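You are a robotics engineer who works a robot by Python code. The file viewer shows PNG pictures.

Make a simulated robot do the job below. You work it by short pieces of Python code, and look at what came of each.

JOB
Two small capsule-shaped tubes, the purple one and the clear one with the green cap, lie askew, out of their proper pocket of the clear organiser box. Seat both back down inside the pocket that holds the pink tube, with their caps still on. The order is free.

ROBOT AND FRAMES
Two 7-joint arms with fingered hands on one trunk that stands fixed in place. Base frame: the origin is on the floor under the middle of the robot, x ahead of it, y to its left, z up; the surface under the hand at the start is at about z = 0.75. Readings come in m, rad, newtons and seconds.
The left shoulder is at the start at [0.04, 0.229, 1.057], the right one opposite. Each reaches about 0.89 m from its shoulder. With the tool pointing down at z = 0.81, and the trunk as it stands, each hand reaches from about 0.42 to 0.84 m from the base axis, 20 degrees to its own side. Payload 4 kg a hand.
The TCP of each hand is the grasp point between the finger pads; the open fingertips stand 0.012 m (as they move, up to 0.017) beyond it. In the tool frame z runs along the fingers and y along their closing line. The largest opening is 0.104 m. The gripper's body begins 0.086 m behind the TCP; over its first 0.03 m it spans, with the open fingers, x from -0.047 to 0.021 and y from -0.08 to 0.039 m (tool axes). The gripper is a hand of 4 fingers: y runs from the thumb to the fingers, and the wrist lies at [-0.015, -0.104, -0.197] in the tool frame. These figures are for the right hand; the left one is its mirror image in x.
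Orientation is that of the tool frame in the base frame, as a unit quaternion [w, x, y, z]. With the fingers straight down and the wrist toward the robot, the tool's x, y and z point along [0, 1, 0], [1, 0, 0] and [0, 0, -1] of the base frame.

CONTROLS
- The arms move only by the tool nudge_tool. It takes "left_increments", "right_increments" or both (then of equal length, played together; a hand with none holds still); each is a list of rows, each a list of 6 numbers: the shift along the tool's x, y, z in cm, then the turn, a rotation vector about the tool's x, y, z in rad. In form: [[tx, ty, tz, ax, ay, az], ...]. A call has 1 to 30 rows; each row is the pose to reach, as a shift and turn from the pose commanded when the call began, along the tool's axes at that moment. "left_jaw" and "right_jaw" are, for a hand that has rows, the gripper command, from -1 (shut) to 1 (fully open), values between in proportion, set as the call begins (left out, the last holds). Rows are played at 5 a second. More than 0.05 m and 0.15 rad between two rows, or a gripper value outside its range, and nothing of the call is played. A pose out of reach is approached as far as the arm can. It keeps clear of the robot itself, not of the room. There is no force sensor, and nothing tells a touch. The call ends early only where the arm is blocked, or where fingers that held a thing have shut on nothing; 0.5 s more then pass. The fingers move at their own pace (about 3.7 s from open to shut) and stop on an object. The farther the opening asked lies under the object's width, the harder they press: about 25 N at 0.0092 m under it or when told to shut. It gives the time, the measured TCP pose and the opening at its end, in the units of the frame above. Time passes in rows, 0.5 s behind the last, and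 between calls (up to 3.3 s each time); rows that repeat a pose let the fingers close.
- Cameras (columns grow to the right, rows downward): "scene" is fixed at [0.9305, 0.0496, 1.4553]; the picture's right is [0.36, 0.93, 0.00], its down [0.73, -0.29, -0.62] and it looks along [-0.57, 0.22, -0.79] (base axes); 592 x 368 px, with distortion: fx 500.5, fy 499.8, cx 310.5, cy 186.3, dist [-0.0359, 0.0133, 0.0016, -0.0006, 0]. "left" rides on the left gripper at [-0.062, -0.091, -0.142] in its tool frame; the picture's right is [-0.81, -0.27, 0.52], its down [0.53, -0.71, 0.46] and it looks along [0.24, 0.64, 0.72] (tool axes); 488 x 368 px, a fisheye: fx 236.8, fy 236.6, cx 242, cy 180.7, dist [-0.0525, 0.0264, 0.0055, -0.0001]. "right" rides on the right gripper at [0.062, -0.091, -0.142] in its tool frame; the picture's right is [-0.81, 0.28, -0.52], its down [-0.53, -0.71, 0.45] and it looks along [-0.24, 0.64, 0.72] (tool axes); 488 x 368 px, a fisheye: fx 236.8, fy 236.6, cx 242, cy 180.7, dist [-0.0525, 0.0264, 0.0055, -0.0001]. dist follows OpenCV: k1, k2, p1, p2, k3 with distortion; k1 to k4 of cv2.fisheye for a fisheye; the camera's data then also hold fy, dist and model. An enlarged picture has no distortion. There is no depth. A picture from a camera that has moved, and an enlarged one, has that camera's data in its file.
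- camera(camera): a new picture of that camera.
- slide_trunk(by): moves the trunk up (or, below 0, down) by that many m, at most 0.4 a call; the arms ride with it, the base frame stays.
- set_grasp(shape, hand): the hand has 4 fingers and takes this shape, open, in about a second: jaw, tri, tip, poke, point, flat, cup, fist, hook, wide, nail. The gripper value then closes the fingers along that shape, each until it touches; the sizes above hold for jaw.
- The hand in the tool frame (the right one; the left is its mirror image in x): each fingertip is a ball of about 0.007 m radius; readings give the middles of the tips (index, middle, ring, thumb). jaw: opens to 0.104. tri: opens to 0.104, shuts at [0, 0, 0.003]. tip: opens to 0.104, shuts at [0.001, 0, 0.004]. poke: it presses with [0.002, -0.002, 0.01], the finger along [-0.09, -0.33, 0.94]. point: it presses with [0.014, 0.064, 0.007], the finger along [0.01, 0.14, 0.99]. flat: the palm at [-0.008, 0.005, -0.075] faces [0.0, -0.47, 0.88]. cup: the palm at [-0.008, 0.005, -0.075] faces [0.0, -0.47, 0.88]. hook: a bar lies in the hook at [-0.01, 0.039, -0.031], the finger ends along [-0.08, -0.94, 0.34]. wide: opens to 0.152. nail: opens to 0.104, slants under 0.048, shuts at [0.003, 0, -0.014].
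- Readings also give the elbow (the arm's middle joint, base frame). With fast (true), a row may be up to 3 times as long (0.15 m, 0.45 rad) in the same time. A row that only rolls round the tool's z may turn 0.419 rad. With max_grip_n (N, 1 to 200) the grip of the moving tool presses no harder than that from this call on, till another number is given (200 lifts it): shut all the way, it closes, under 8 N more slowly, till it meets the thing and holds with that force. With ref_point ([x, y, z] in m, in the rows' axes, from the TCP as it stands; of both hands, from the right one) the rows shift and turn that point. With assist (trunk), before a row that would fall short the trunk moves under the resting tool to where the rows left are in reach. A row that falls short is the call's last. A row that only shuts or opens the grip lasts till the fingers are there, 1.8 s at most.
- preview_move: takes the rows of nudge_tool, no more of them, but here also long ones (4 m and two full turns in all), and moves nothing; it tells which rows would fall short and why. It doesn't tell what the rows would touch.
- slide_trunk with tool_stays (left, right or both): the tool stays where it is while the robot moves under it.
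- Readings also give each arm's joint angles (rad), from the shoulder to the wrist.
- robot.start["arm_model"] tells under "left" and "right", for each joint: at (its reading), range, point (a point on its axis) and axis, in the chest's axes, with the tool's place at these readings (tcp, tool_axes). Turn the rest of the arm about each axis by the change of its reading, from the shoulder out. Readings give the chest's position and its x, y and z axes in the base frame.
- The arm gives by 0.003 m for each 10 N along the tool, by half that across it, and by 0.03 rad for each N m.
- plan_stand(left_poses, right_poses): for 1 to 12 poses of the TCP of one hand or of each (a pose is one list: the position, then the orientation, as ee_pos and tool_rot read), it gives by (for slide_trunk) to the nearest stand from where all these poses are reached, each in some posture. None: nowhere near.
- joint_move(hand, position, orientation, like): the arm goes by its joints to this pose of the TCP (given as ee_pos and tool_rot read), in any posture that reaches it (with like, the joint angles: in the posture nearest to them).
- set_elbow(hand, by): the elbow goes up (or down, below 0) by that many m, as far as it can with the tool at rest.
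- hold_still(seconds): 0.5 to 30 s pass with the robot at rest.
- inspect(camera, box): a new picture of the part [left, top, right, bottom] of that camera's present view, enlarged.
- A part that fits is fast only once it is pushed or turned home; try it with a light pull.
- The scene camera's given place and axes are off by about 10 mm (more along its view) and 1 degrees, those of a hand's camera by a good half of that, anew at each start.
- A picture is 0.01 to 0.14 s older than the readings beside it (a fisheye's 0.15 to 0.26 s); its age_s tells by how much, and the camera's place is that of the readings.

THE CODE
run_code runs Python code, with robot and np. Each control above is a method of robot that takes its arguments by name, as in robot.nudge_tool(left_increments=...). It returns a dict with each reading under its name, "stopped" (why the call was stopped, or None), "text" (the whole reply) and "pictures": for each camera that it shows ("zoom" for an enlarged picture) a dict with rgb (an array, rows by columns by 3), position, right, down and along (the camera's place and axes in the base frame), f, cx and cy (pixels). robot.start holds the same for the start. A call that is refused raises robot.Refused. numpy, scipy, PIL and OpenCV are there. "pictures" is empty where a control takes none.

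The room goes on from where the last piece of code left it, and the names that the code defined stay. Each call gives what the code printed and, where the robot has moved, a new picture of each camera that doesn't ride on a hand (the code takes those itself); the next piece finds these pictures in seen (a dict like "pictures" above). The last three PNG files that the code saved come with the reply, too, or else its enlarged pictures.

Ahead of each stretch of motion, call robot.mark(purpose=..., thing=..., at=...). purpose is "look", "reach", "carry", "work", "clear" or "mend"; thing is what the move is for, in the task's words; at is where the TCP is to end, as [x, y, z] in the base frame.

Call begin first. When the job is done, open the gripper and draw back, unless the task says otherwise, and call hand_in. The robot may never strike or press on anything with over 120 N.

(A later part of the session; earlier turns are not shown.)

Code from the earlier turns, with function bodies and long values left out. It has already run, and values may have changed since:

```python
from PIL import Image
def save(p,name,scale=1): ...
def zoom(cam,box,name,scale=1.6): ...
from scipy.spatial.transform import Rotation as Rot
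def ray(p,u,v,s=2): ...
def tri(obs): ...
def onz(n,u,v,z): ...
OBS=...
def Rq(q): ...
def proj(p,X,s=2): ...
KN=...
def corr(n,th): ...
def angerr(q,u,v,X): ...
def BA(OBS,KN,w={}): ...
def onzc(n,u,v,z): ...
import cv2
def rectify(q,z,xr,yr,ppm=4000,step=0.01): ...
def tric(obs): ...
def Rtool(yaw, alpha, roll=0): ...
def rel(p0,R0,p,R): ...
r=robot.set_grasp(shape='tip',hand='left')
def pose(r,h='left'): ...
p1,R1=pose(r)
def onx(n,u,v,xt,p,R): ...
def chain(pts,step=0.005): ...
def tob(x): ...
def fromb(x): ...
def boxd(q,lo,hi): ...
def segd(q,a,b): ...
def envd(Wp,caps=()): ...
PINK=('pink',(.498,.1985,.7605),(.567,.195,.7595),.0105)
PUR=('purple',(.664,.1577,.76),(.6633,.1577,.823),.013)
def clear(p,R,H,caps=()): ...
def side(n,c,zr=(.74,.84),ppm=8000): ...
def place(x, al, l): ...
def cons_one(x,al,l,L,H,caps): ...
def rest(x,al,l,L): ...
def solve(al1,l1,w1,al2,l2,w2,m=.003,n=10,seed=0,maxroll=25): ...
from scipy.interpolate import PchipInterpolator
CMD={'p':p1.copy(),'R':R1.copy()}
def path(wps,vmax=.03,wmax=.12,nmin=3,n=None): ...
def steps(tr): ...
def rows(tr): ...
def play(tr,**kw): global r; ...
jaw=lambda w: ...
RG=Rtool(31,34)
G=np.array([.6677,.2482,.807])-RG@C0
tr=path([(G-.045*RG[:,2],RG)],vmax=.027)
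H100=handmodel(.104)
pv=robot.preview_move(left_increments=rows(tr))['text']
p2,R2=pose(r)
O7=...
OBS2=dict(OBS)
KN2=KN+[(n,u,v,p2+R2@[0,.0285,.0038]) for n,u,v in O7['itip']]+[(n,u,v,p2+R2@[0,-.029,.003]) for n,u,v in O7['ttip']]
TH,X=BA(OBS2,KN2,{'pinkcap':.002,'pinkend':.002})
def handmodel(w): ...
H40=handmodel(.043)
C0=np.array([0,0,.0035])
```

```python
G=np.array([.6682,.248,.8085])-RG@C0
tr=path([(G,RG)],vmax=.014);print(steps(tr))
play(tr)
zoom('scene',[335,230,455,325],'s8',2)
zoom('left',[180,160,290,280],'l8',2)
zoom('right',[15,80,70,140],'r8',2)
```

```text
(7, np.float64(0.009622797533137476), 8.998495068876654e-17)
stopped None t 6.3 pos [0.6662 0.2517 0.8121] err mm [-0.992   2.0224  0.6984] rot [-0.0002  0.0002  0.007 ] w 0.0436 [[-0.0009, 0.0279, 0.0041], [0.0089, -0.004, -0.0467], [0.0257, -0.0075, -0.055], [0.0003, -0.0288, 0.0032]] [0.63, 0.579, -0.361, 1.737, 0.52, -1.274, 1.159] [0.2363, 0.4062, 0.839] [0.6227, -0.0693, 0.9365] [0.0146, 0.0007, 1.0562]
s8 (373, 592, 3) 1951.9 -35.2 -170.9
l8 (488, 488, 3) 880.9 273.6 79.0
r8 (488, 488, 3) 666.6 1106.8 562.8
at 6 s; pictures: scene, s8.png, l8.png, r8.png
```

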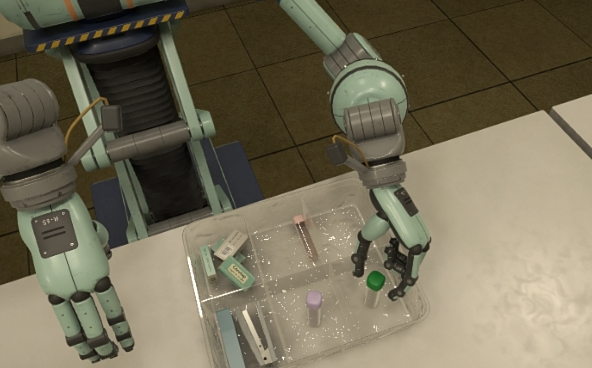

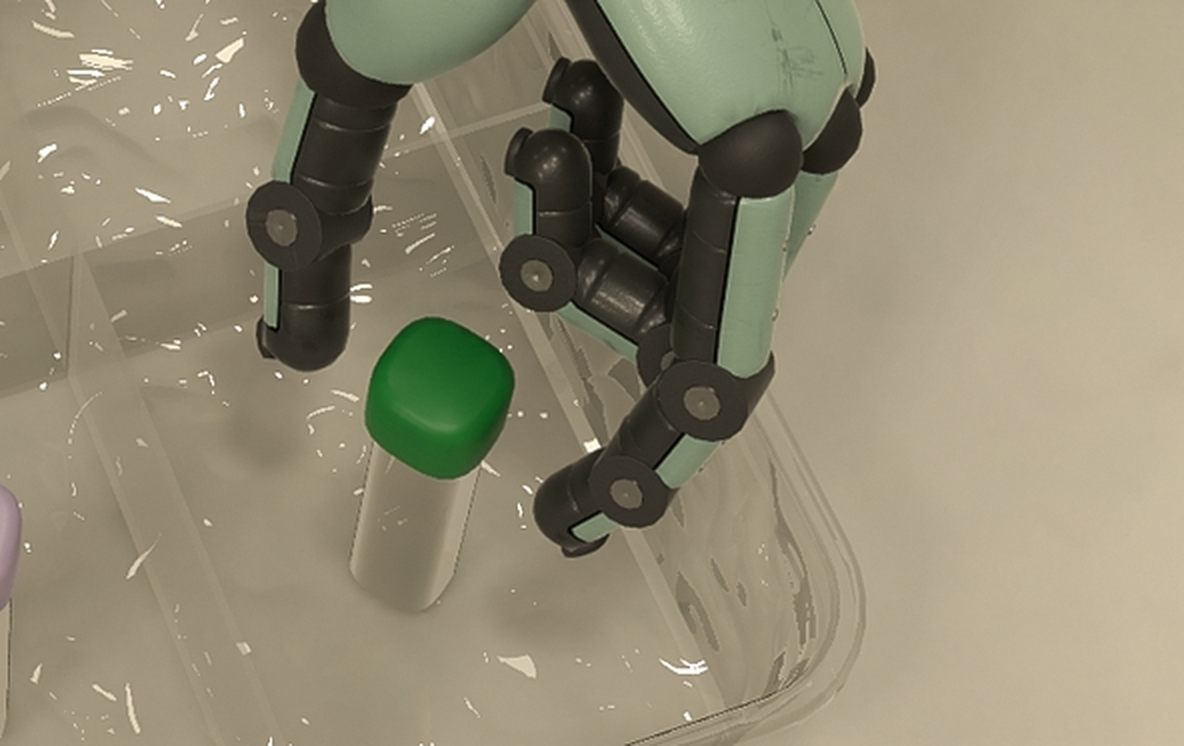

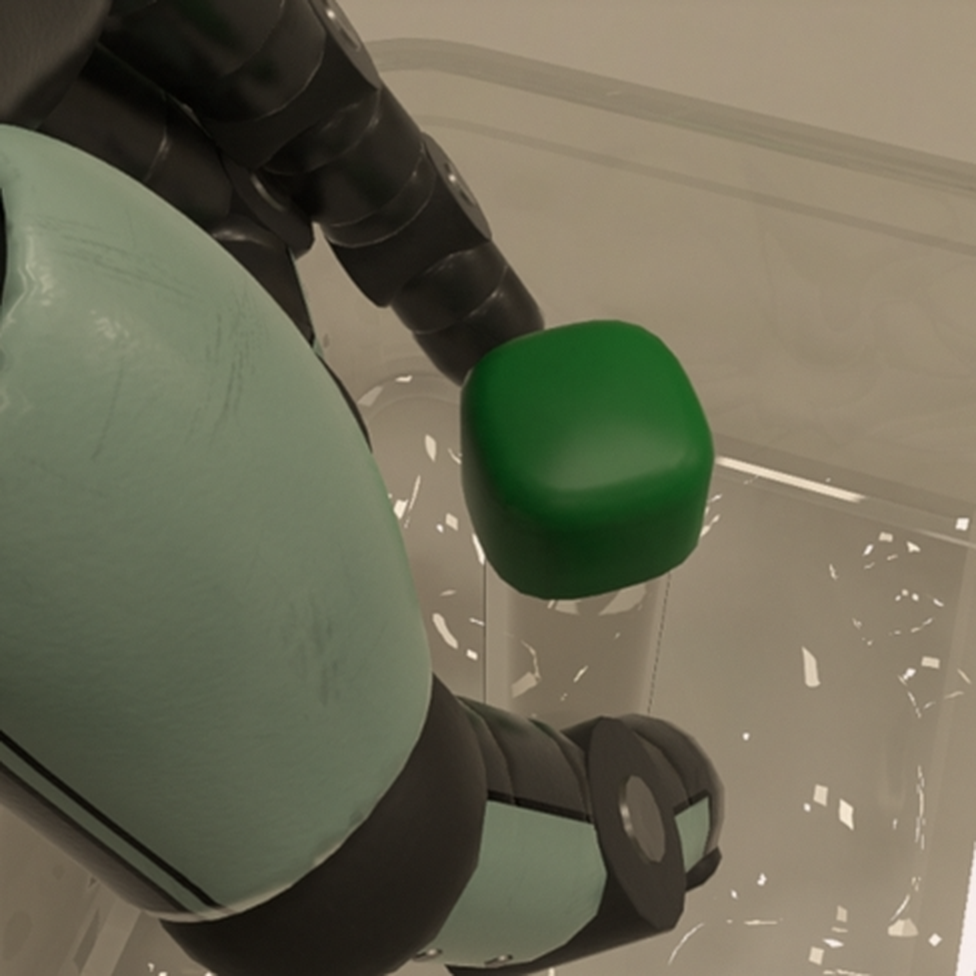

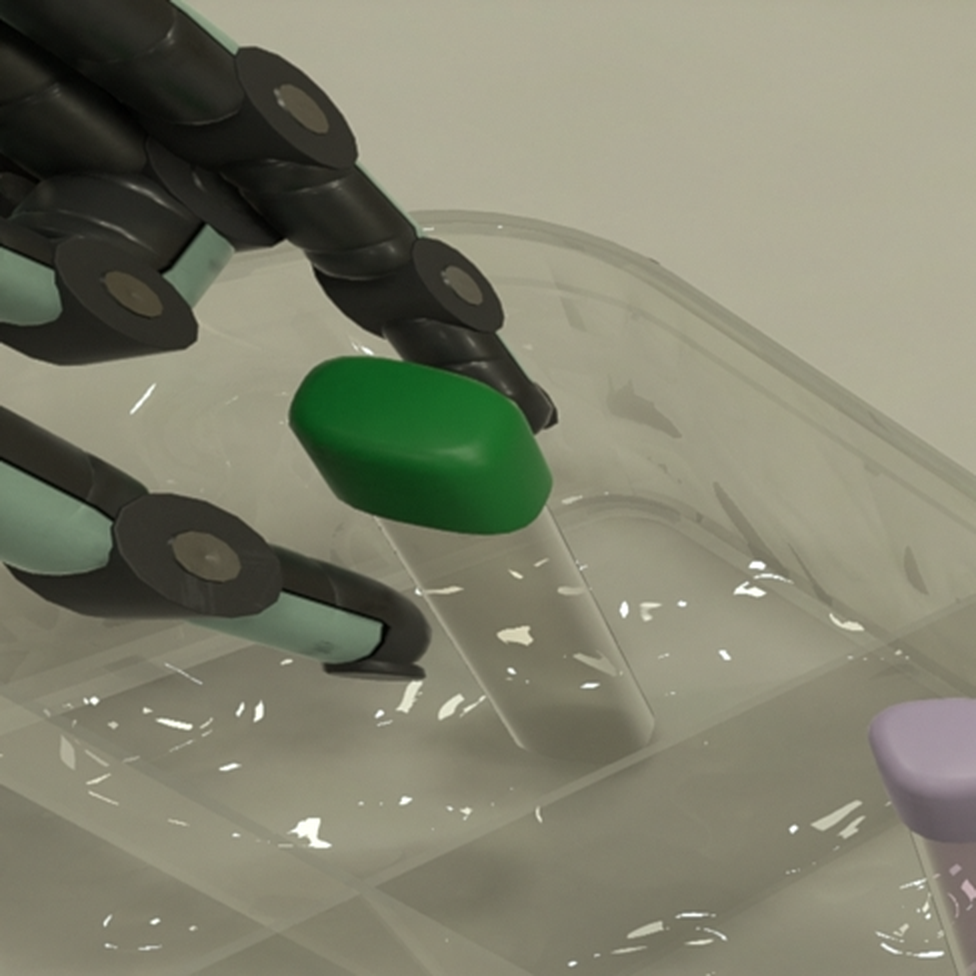

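```python
O8={'PIP':[('s8',702,402),('r8',301,108)],'DIP':[('s8',626,493),('r8',462,285)],'tIP':[('s8',282,228),('r8',205,556)],'mDIP':[('s8',536,275),('r8',133,294)],'gtop':[('s8',441,373),('r8',405,404)]}
ds=[]
for k,o in O8.items():
    x,e=tric(o);x7=tric([t for t in O7[k] if t[0]!='l7'])[0];print(k,x,e,x-x7);ds.append(x-x7)
print('mid',np.array([.6527,.2701,.8445])+np.mean(ds[:4],0))
print((onzc('s8',571,512,.8088)+onzc('s8',308,331,.8088))/2,onzc('s8',441,373,.831))
```

```text
PIP [0.6956 0.2813 0.8491] [1.2, 1.2] [ 0.0142 -0.0196 -0.0344]
DIP [0.6975 0.2694 0.8267] [1.1, 1.1] [ 0.0142 -0.0201 -0.0337]
tIP [0.631  0.2344 0.8316] [0.7, 0.7] [ 0.0139 -0.0199 -0.0344]
mDIP [0.6587 0.2704 0.8373] [0.9, 0.9] [ 0.014  -0.0196 -0.0343]
gtop [0.6682 0.2471 0.8326] [0.1, 0.1] [ 0.0006 -0.0003  0.0016]
mid [0.6668 0.2503 0.8103]
[0.6665 0.25   0.8088] [0.6676 0.2476 0.831 ]
at 6 s; pictures: none, as the robot has not moved
```

```python
CMD['p']=CMD['p']+[-.0013,.002,.0003]
play([(G,RG)]*4,left_jaw=-1,max_grip_n=8)
zoom('scene',[335,230,455,325],'s9',2)
zoom('left',[180,160,290,280],'l9',2)
zoom('right',[15,80,70,140],'r9',2)
```

```text
stopped None t 7.5 pos [0.6672 0.2493 0.8114] err mm [ 0.008  -0.3776 -0.0016] rot [-0.0007 -0.      0.0054] w 0.0235 [[-0.0009, 0.017, 0.0038], [0.0089, -0.004, -0.0467], [0.0257, -0.0075, -0.055], [-0.0004, -0.0192, 0.0026]] [0.632, 0.574, -0.365, 1.733, 0.515, -1.274, 1.161] [0.2359, 0.4107, 0.8346] [0.6227, -0.0692, 0.9365] [0.0146, 0.0007, 1.0562]
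s9 (373, 592, 3) 1951.9 -35.2 -170.9
l9 (488, 488, 3) 880.9 273.6 79.0
r9 (488, 488, 3) 666.6 1106.8 562.8
at 8 s; pictures: scene, s9.png, l9.png, r9.png
```

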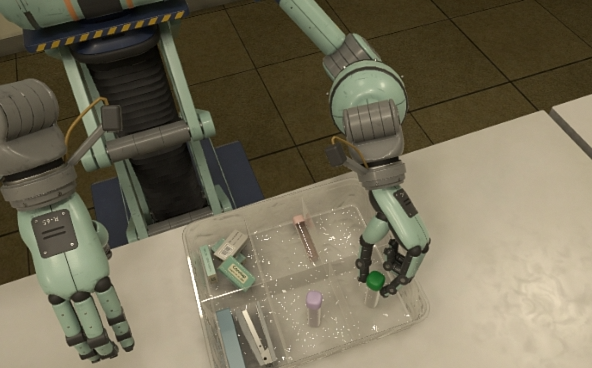

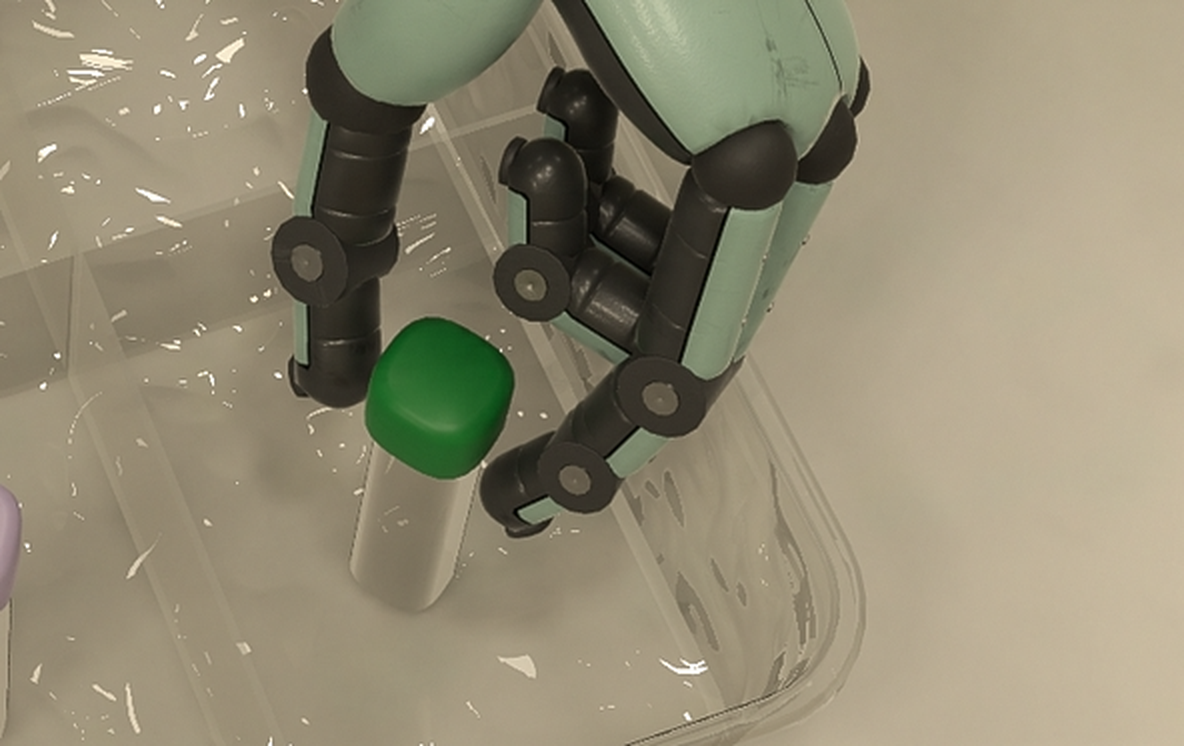

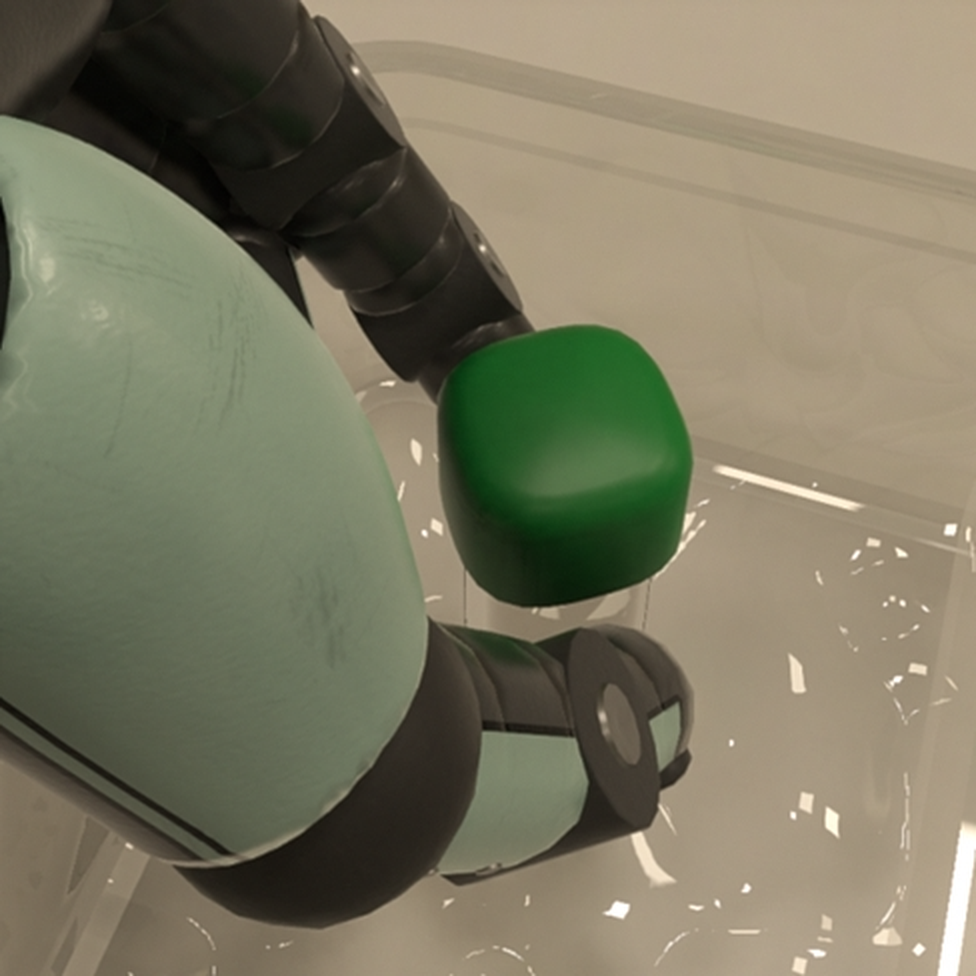

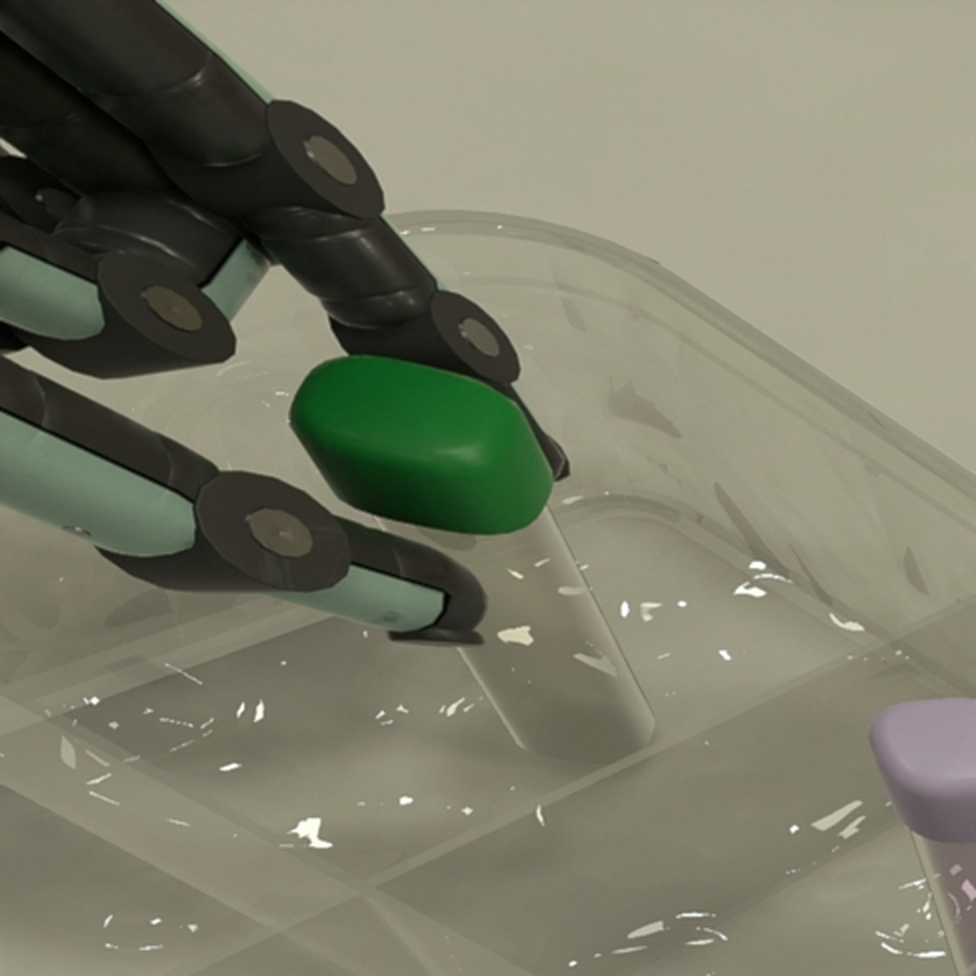

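```python
zoom('scene',[335,230,455,325],'s10',2)
zoom('left',[180,160,290,280],'l10',2)
zoom('right',[15,80,70,140],'r10',2)
c=robot.camera(camera='scene');print({k:v for k,v in c.items() if k!='pictures'})
```

```text
s10 (373, 592, 3) 1951.9 -35.2 -170.9
l10 (488, 488, 3) 880.9 273.6 79.0
r10 (488, 488, 3) 666.6 1106.8 562.8
{'stopped': None, 'text': 'taken', 'taken': ''}
at 8 s; pictures: s10.png, l10.png, r10.png
```

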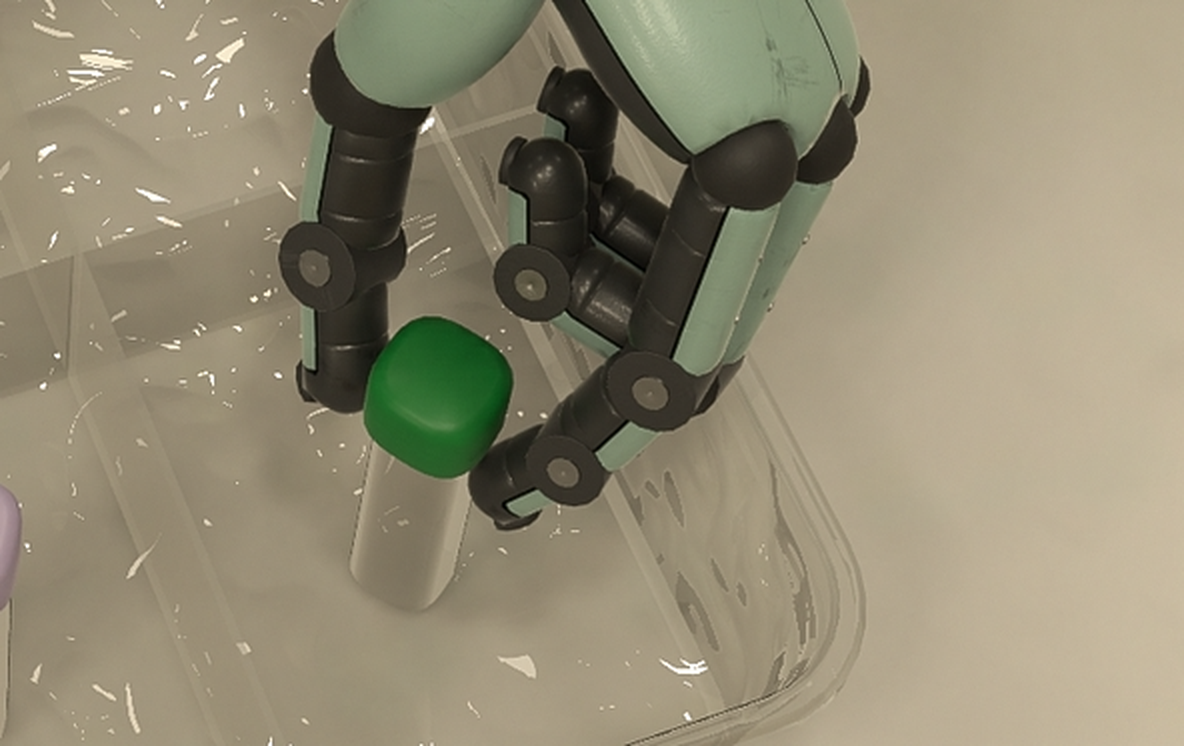

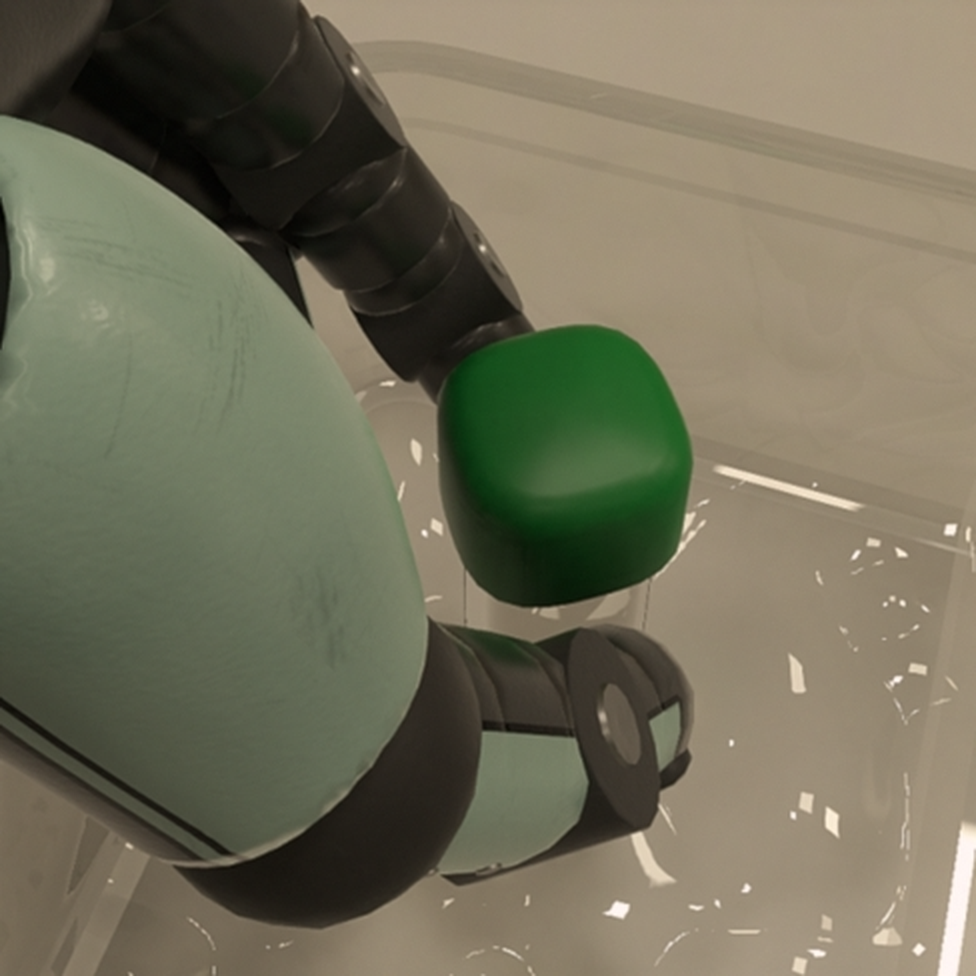

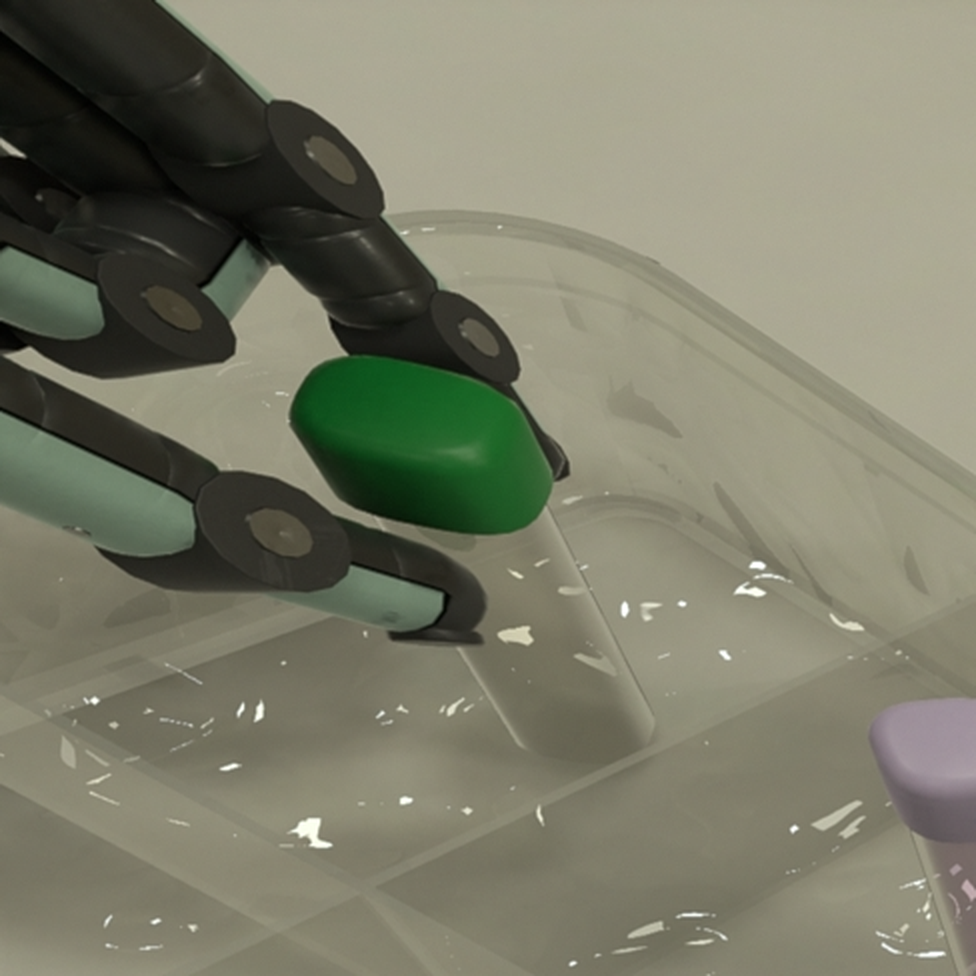

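```python
p3,R3=pose(r)
for k,u,v,xt in [('PIP',650,393,-.012),('DIP',563,472,-.008),('tIP',314,268,-.008),('tMCP',370,82,0),('iMCP',745,163,-.012),('mDIP',530,286,.0024),('itip',507,486,0),('ttip',345,372,0)]:
    print(k,onx('s10',u,v,xt,p3,R3)[0])
def handmodel(w):
    h=w/2+0.0068;s=(0.0285-h)/(0.0285-0.016)
    L=lambda a,b:a+(b-a)*s
    H=chain([(0,h,.0038,.0075),(-.001,L(.0373,.026),-.009,.0085),(-.004,L(.0414,.034),-.0345,.0105),(-.012,.031,-.081,.012)])
    H+=chain([(0,-h,.003,.008),(-.000,L(-.038,-.027),-.0175,.0105),(-.000,L(-.042,-.036),-.052,.012),(-.002,L(-.04,-.036),-.07,.017),(-.003,-.033,-.10,.016)])
    H+=chain([(.009,-.004,-.047,.0075),(.010,.004,-.031,.0095),(.0105,.032,-.031,.011),(.0115,.032,-.0785,.012)])
    H+=chain([(.0257,-.0075,-.055,.0075),(.027,.0,-.039,.0095),(.03,.026,-.036,.011),(.035,.0245,-.0776,.012)])
    H+=chain([(.033,.02,-.083,.014),(.028,-.045,-.125,.02)])+chain([(-.010,.026,-.086,.014),(-.004,-.045,-.125,.02)])
    H+=[np.array([.012,-.065,-.145,.045]),np.array([.015,-.104,-.197,.05]),np.array([-.062,-.095,-.148,.025])]
    return np.array(H)
b=solve(34,.0575,.018,46,.06,.0175,n=20,m=.002,maxroll=30)
for f,v in b[:10]: print('  ',round(f,2),v)
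x1=list(b[0][1][:5])+[.7605]
print({k:round(float(v)*1000,1) for k,v in cons_one(x1,34,.0575,.08,handmodel(.025),[PINK,PUR]).items()})
def draw(p,R,H,tubes,name):
    ims=[]
    ppm=4000;xr=(.44,.64);yr=(.07,.26)
    im=rectify(corr('s2',TH),.752,xr,yr,ppm)
    px=lambda X:(int((yr[1]-X[1])*ppm),int((xr[1]-X[0])*ppm))
    cs=[fromb(c) for c in [(0,0,0),(-.126,0,0),(-.126,-.0985,0),(0,-.0985,0)]]
    for i in range(4): cv2.line(im,px(cs[i]),px(cs[(i+1)%4]),(0,0,255),1)
    for a,b_ in tubes: cv2.line(im,px(a),px(b_),(0,160,0),int(.02*ppm))
    for w_,h in zip(p+H[:,:3]@R.T,H):
        cv2.circle(im,px(w_),int(h[3]*ppm),(255,0,0) if w_[2]<.803 else (255,255,255),1)
    Image.fromarray(im).save(name)
p,R,c,d=place(x1,34,.0575);draw(p,R,handmodel(.025),[(c+d*.048,c-d*.012)],'a.png')
print((p+handmodel(.025)[-3:,:3]@R.T))
```

```text
PIP [-0.012   0.0329 -0.0341]
DIP [-0.008   0.0253 -0.0095]
tIP [-0.008  -0.03   -0.0167]
tMCP [ 0.     -0.0371 -0.0501]
iMCP [-0.012   0.0293 -0.0802]
mDIP [ 0.0024  0.0038 -0.0314]
itip [0.     0.0164 0.0038]
ttip [ 0.     -0.0187  0.0025]
   4.32 [  0.5464   0.1435 -27.153   12.9516  -5.4705   0.5451   0.165   18.6778
  16.1927  -8.2029]
   4.32 [  0.5464   0.1435 -27.153   12.9516  -5.4705   0.5451   0.165   18.6778
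  16.1927  -8.2029]
   4.32 [  0.5464   0.1435 -27.153   12.9516  -5.4705   0.5451   0.165   18.6778
  16.1927  -8.2029]
   4.32 [  0.5464   0.1435 -27.153   12.9516  -5.4705   0.5451   0.165   18.6778
  16.1927  -8.2029]
   4.32 [  0.5464   0.1435 -27.153   12.9516  -5.4705   0.5451   0.165   18.6778
  16.1927  -8.2029]
   4.32 [  0.5464   0.1435 -27.153   12.9516  -5.4705   0.5451   0.165   18.6778
  16.1927  -8.2029]
   4.43 [  0.5445   0.1703   7.8878  14.1283  12.7462   0.5477   0.1493 -33.659
  15.4614   8.3986]
   4.43 [  0.5445   0.1703   7.8878  14.1283  12.7462   0.5477   0.1493 -33.659
  15.4614   8.3986]
   4.43 [  0.5445   0.1703   7.8878  14.1283  12.7462   0.5477   0.1493 -33.659
  15.4614   8.3986]
   4.43 [  0.5445   0.1703   7.8878  14.1283  12.7462   0.5477   0.1493 -33.659
  15.4614   8.3986]
{'floor': 13.5, 'long': 42.2, 'ldiv': 2.0, 'rdiv': 2.0, 'near': 2.0, 'far': 157.5, 'left': 3.1, 'pink': 10.8, 'purple': 88.4, 't_long': 2.0, 't_ldiv': 47.5, 't_rdiv': 2.0, 't_near': 37.1, 't_far': 116.5, 't_left': 138.7, 't_pink': 28.6, 't_purple': 58.9}
[[0.4963 0.2518 0.8836]
 [0.485  0.3047 0.9199]
 [0.4569 0.2992 0.8328]]
at 8 s; pictures: a.png
```

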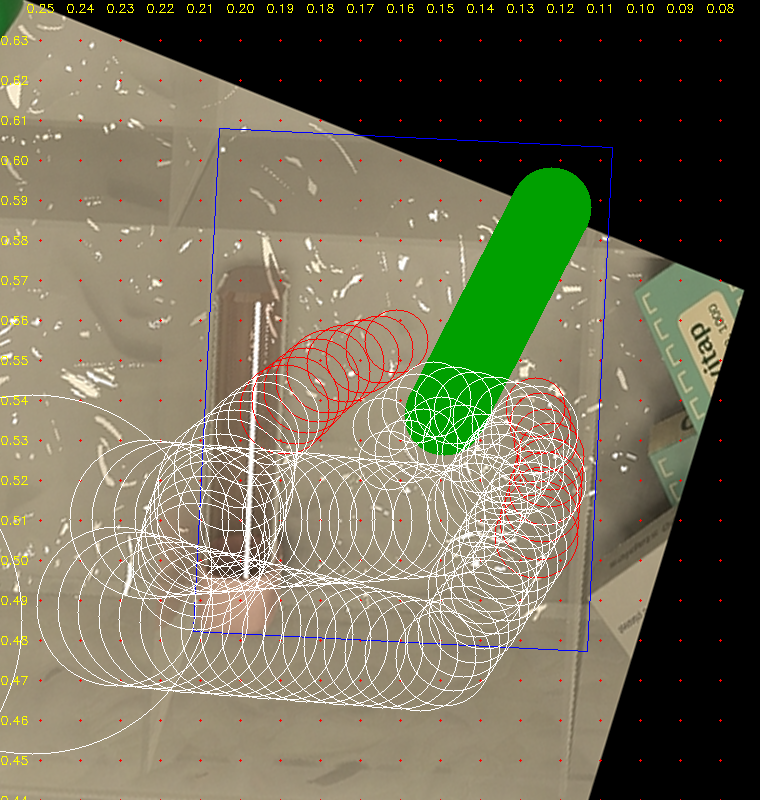

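```python
pP,RP,cP,dP=place(x1,34,.0575)
dT=RG.T@[0,0,-1.]
def tubeH(dT,l,L): return np.array([list(C0+dT*t)+[.011] for t in np.linspace(l-L+.008,l-.007,12)])
HT=np.vstack([handmodel(.02),tubeH(dT,.0575,.08)])
tr=path([(G+[0,0,.045],RG),(G+[-.01,-.005,.08],Rtool(15,26)),([.605,.20,.895],Rtool(-45,-6)),(pP+[.005,.005,.085],Rtool(-103,-37,-3)),(pP+[0,0,.05],RP)],vmax=.022,wmax=.135)
tr=[(G,RG)]*2+tr
print(steps(tr))
for p,R in tr: print(p,min(clear(p,R,HT,[PUR,PINK]).items(),key=lambda t:t[1]))
print(robot.preview_move(left_increments=rows(tr[-30:]))['text'])
```

```text
(29, np.float64(0.020196936921965336), 0.15036332379603357)
[0.6672 0.2497 0.8114] ('floor', -4.5)
[0.6672 0.2497 0.8114] ('floor', -4.5)
[0.6672 0.2497 0.8161] ('floor', 0.2)
[0.6672 0.2497 0.8297] ('floor', 13.8)
[0.6672 0.2497 0.8499] ('ldiv', 33.8)
[0.6661 0.2492 0.868 ] ('ldiv', 35.8)
[0.6615 0.2469 0.885 ] ('ldiv', 43.7)
[0.6564 0.2442 0.8916] ('long', 46.3)
[0.6515 0.241  0.8924] ('long', 44.2)
[0.6463 0.237  0.8931] ('long', 42.6)
[0.6409 0.2325 0.8937] ('long', 41.6)
[0.6352 0.2276 0.8941] ('long', 41.2)
[0.6293 0.2223 0.8945] ('long', 41.3)
[0.6233 0.2167 0.8947] ('long', 41.8)
[0.6173 0.2111 0.8949] ('long', 42.4)
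[0.6113 0.2056 0.895 ] ('long', 43.0)
[0.6052 0.2002 0.895 ] ('long', 43.5)
[0.599  0.1947 0.8946] ('ldiv', 42.1)
[0.5921 0.1886 0.8932] ('ldiv', 41.4)
[0.5849 0.1822 0.891 ] ('ldiv', 41.6)
[0.5776 0.1757 0.8879] ('purple', 38.5)
[0.5705 0.1693 0.8839] ('purple', 36.8)
[0.5639 0.1632 0.8791] ('purple', 37.3)
[0.5579 0.1578 0.8735] ('long', 35.8)
[0.5529 0.153  0.8671] ('long', 32.8)
[0.549  0.1493 0.8599] ('long', 29.0)
[0.5461 0.1465 0.8433] ('long', 16.4)
[0.5448 0.1451 0.8302] ('long', 7.5)
[0.5444 0.1447 0.8259] ('long', 5.4)
every row is in reach
left fingertips at the last pose, as now bent (base frame): [[0.54, 0.129, 0.824], [0.526, 0.162, 0.866], [0.533, 0.163, 0.883], [0.554, 0.159, 0.822]]
at 8 s; pictures: scene
```

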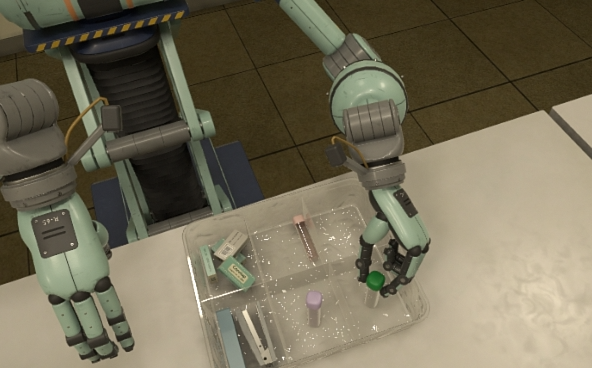

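```python
tr=[(G,RG)]*2+path([(G+[0,0,.045],RG),(G+[-.01,-.005,.075],Rtool(15,26)),([.605,.20,.89],Rtool(-45,-6)),(pP+[.003,.005,.083],Rtool(-103,-37,-3)),(pP+[0,0,.05],RP)],vmax=.023,wmax=.13,n=28)
print(steps(tr))
robot.mark(purpose='carry',thing='clear tube with the green cap',at=[float(v) for v in pP])
play(tr)
zoom('scene',[220,150,400,290],'s11',2)
zoom('left',[150,130,330,310],'l11',2)
zoom('right',[10,150,100,260],'r11',2)
```

```text
(30, np.float64(0.020481539776089353), 0.14511673968143235)
stopped None t 14.2 pos [0.5445 0.1433 0.827 ] err mm [ 0.1169 -1.4094  1.0636] rot [-0.0001  0.0018  0.0027] w 0.0163 [[-0.0011, 0.012, 0.0041], [0.0085, -0.0023, -0.0594], [0.024, -0.0039, -0.0661], [0.0001, -0.0163, 0.0017]] [0.637, 0.745, -0.496, 1.852, 1.634, -1.19, -1.632] [0.2194, 0.4515, 0.8599] [0.6226, -0.0692, 0.9366] [0.0145, 0.0008, 1.0562]
s11 (373, 592, 3) 1330.1 297.0 96.7
l11 (488, 488, 3) 530.6 249.9 129.4
r11 (488, 488, 3) 504.8 841.9 152.3
at 14 s; pictures: scene, s11.png, l11.png, r11.png
```

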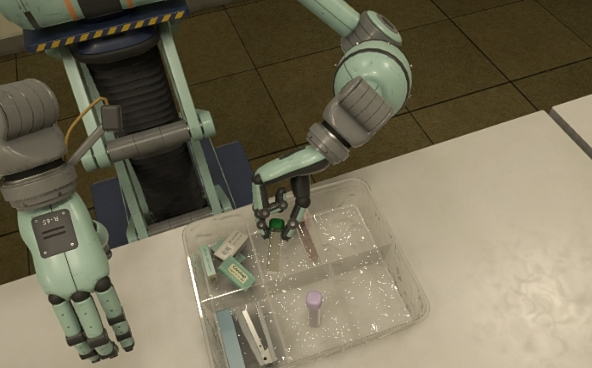

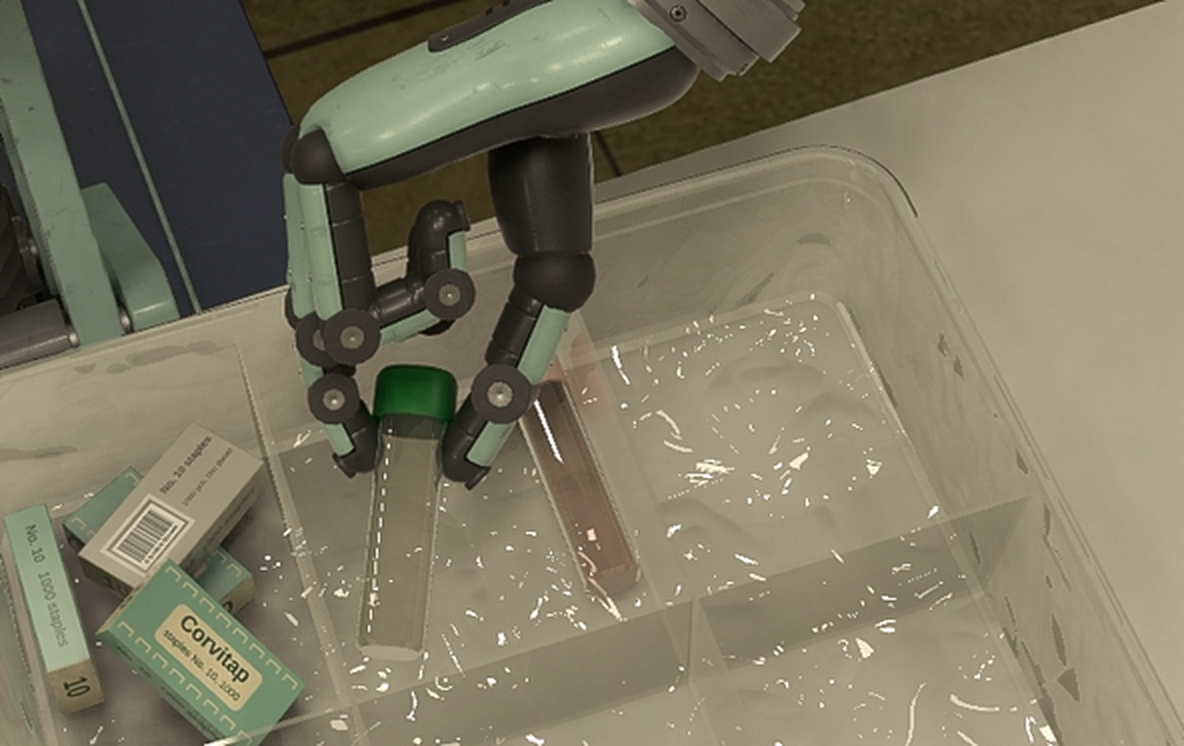

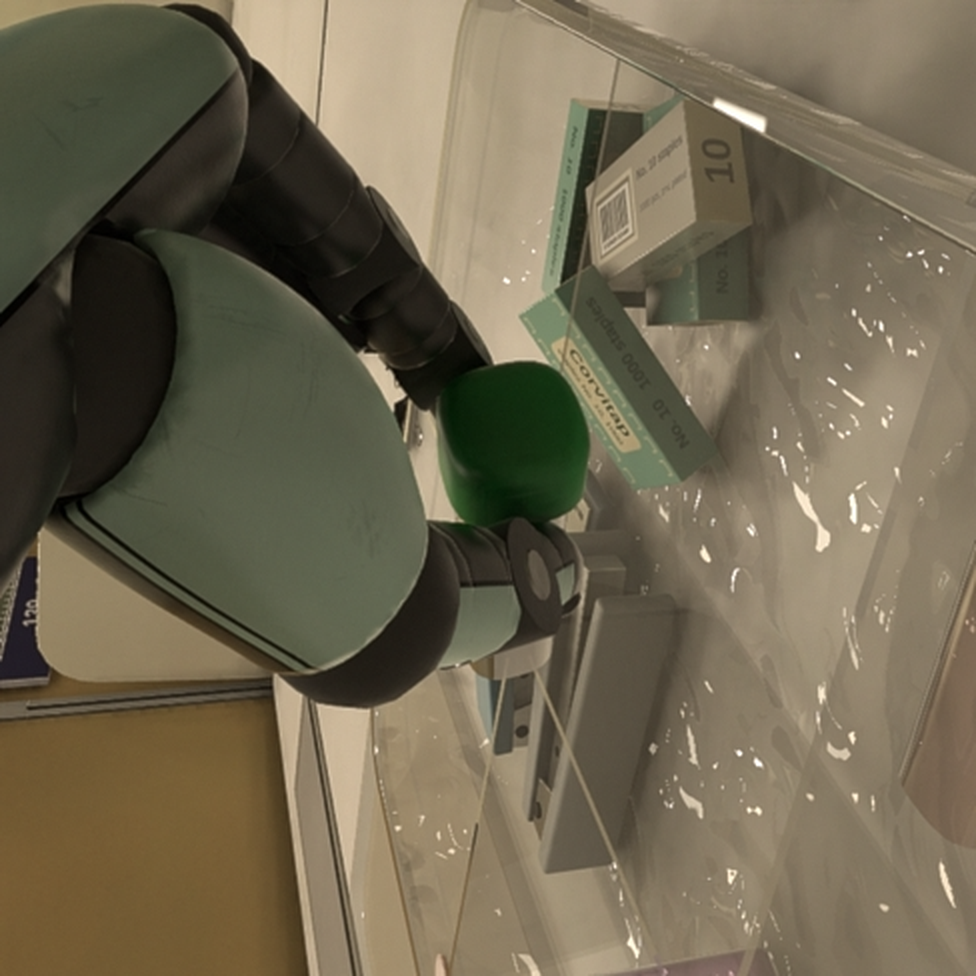

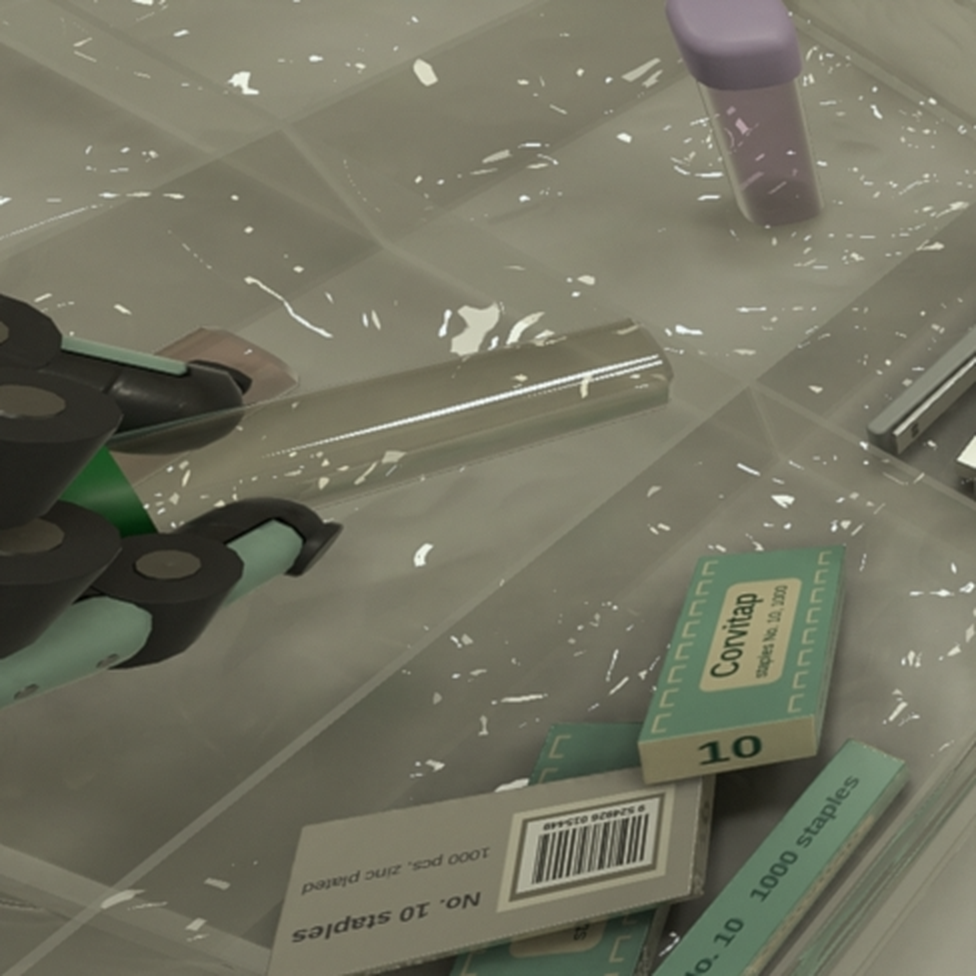

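```python
p4,R4=CMD['p'],CMD['R']
for k,o in {'bot':[('s11',391,652),('r11',650,362)],'DIP':[('s11',333,399),('r11',168,564)],'rPIP':[('s11',351,337),('r11',25,402)],'mPIP':[('s11',322,340),('r11',22,538)],'top':[('l11',515,420),('s11',417,375)],'itip':[('s11',357,448),('r11',272,530)],'ttip':[('s11',462,459),('r11',190,412)],'Btop':[('r11',750,388),('l11',510,625)],'Atop':[('r11',286,127),('s11',696,600)],'rnear':[('s11',237,338),('l11',618,60)]}.items():
    x,e=tric(o);print(k,x,R4.T@(x-p4),tob(x),e)
print('pred bot',p4+R4@(C0+dT*.0575),'pinch',p4+R4@C0)
print([tob(onzc('r11',u,v,.8015)) for u,v in ((30,960),(400,660),(750,388))],[tob(onzc('s11',u,v,.8015)) for u,v in ((237,338),(285,510),(337,690))])
zoom('scene',[80,85,140,150],'s12',1)
zoom('right',[0,150,130,330],'r12',2)
```

```text
bot [0.5965 0.1207 0.8098] [ 0.0311 -0.0027  0.0508] [-0.0072 -0.0849  0.8088] [0.8, 0.8]
DIP [0.5339 0.1278 0.8394] [ 0.0064  0.021  -0.0099] [-0.0701 -0.0811  0.8384] [1.1, 1.1]
rPIP [0.5424 0.1332 0.8782] [ 0.0372  0.016  -0.0351] [-0.0619 -0.0752  0.8772] [1.0, 1.0]
mPIP [0.5302 0.1281 0.8631] [ 0.0198  0.0245 -0.0294] [-0.0738 -0.0809  0.8621] [0.9, 0.9]
top [0.5288 0.154  0.8309] [-0.0098 -0.001  -0.0161] [-0.0766 -0.0552  0.8299] [0.1, 0.1]
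itip [0.5433 0.1302 0.8262] [0.0033 0.0135 0.0044] [-0.0608 -0.0782  0.8252] [1.5, 1.5]
ttip [0.5541 0.1566 0.8204] [-0.0002 -0.0154  0.0054] [-0.0514 -0.0512  0.8194] [1.7, 1.7]
Btop [0.6031 0.1049 0.8065] [0.0376 0.0083 0.0627] [ 0.0002 -0.1004  0.8055] [1.3, 1.3]
Atop [0.6082 0.205  0.8009] [ 0.0109 -0.0841  0.0338] [ 0.0002 -0.0002  0.7999] [0.5, 0.5]
rnear [0.4787 0.1136 0.8051] [-0.051   0.0545 -0.0119] [-0.1245 -0.098   0.8041] [1.5, 1.5]
pred bot [0.5963 0.1179 0.8105] pinch [0.5464 0.1435 0.8234]
[array([-0.117 , -0.0997,  0.8005]), array([-0.0678, -0.0987,  0.8005]), array([ 0.0003, -0.0993,  0.8005])] [array([-0.1253, -0.0973,  0.8005]), array([-0.0642, -0.0991,  0.8005]), array([-0.0059, -0.1004,  0.8005])]
s12 (373, 592, 3) 2834.4 1438.8 580.5
r12 (488, 488, 3) 206.4 442.5 45.1
at 14 s; pictures: s12.png, r12.png
```

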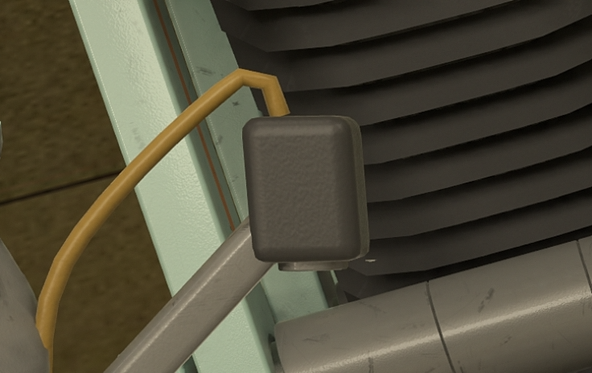

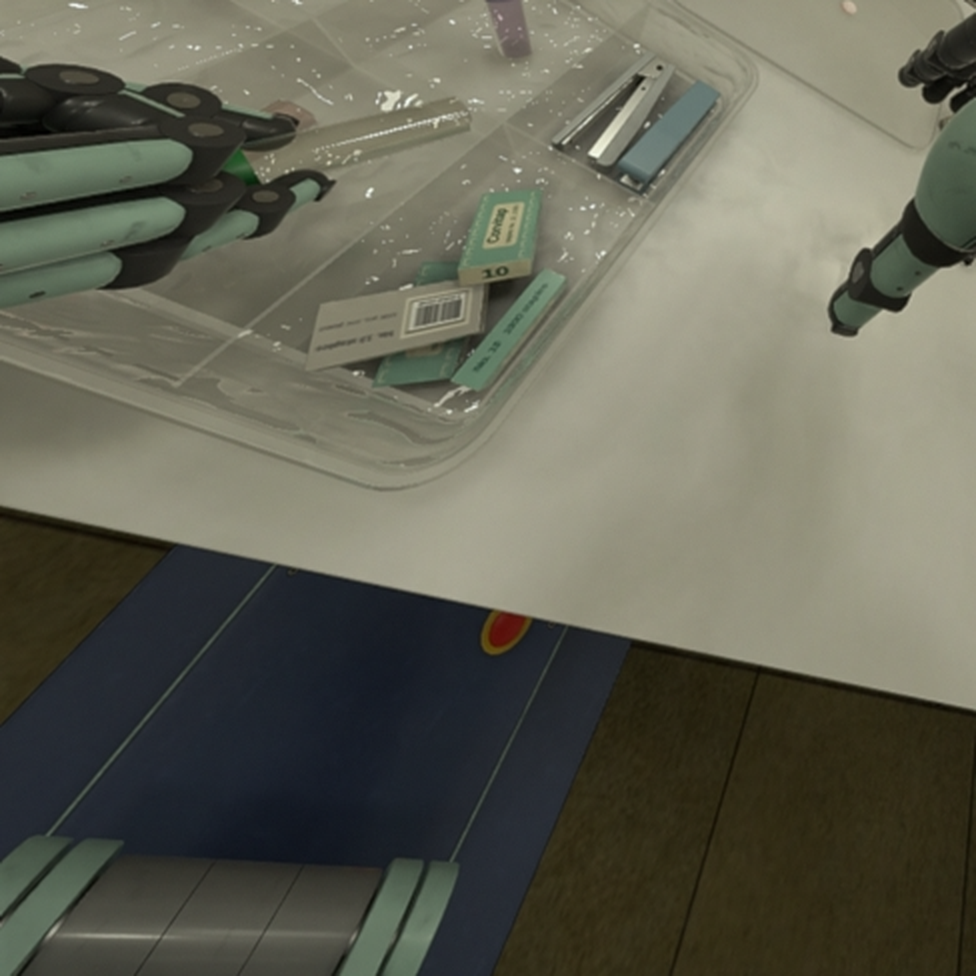

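```python
pP2=pP+[-.0012,-.0003,.0005]
print(clear(pP2,RP,handmodel(.025),[PINK,PUR]))
tr=path([(pP2+[-.004,0.001,.04],RP),(pP2+[-.004,0,.02],RP),(pP2,RP)],vmax=.01)
print(steps(tr),[min(clear(p,R,handmodel(.018),[PINK]).items(),key=lambda t:t[1]) for p,R in tr])
play(tr)
zoom('scene',[220,160,400,300],'s13',2)
zoom('left',[150,130,330,310],'l13',2)
zoom('right',[5,150,120,290],'r13',2)
```

```text
{'floor': 13.0, 'long': 43.3, 'ldiv': 2.6, 'rdiv': 1.6, 'near': 1.6, 'far': 158.7, 'left': 3.7, 'pink': 11.4, 'purple': 89.6}
(9, np.float64(0.007912658290980874), 9.63828344198216e-17) [('rdiv', 21.0), ('rdiv', 18.2), ('rdiv', 13.9), ('rdiv', 9.3), ('rdiv', 5.1), ('rdiv', 4.3), ('rdiv', 4.3), ('near', 2.7), ('near', 1.8)]
stopped None t 16.5 pos [0.5439 0.1423 0.7772] err mm [ 0.7169 -2.1094  0.7636] rot [0.005  0.005  0.0028] w 0.0163 [[-0.0011, 0.012, 0.0041], [0.0085, -0.0023, -0.0594], [0.024, -0.0039, -0.0661], [0.0001, -0.0163, 0.0017]] [0.557, 0.74, -0.525, 1.81, 1.62, -1.122, -1.733] [0.2025, 0.4504, 0.8483] [0.6227, -0.0693, 0.9365] [0.0146, 0.0001, 1.0578]
s13 (373, 592, 3) 1329.3 297.2 70.1
l13 (488, 488, 3) 530.6 249.9 129.4
r13 (488, 488, 3) 379.3 707.5 121.1
at 16 s; pictures: scene, s13.png, l13.png, r13.png
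```

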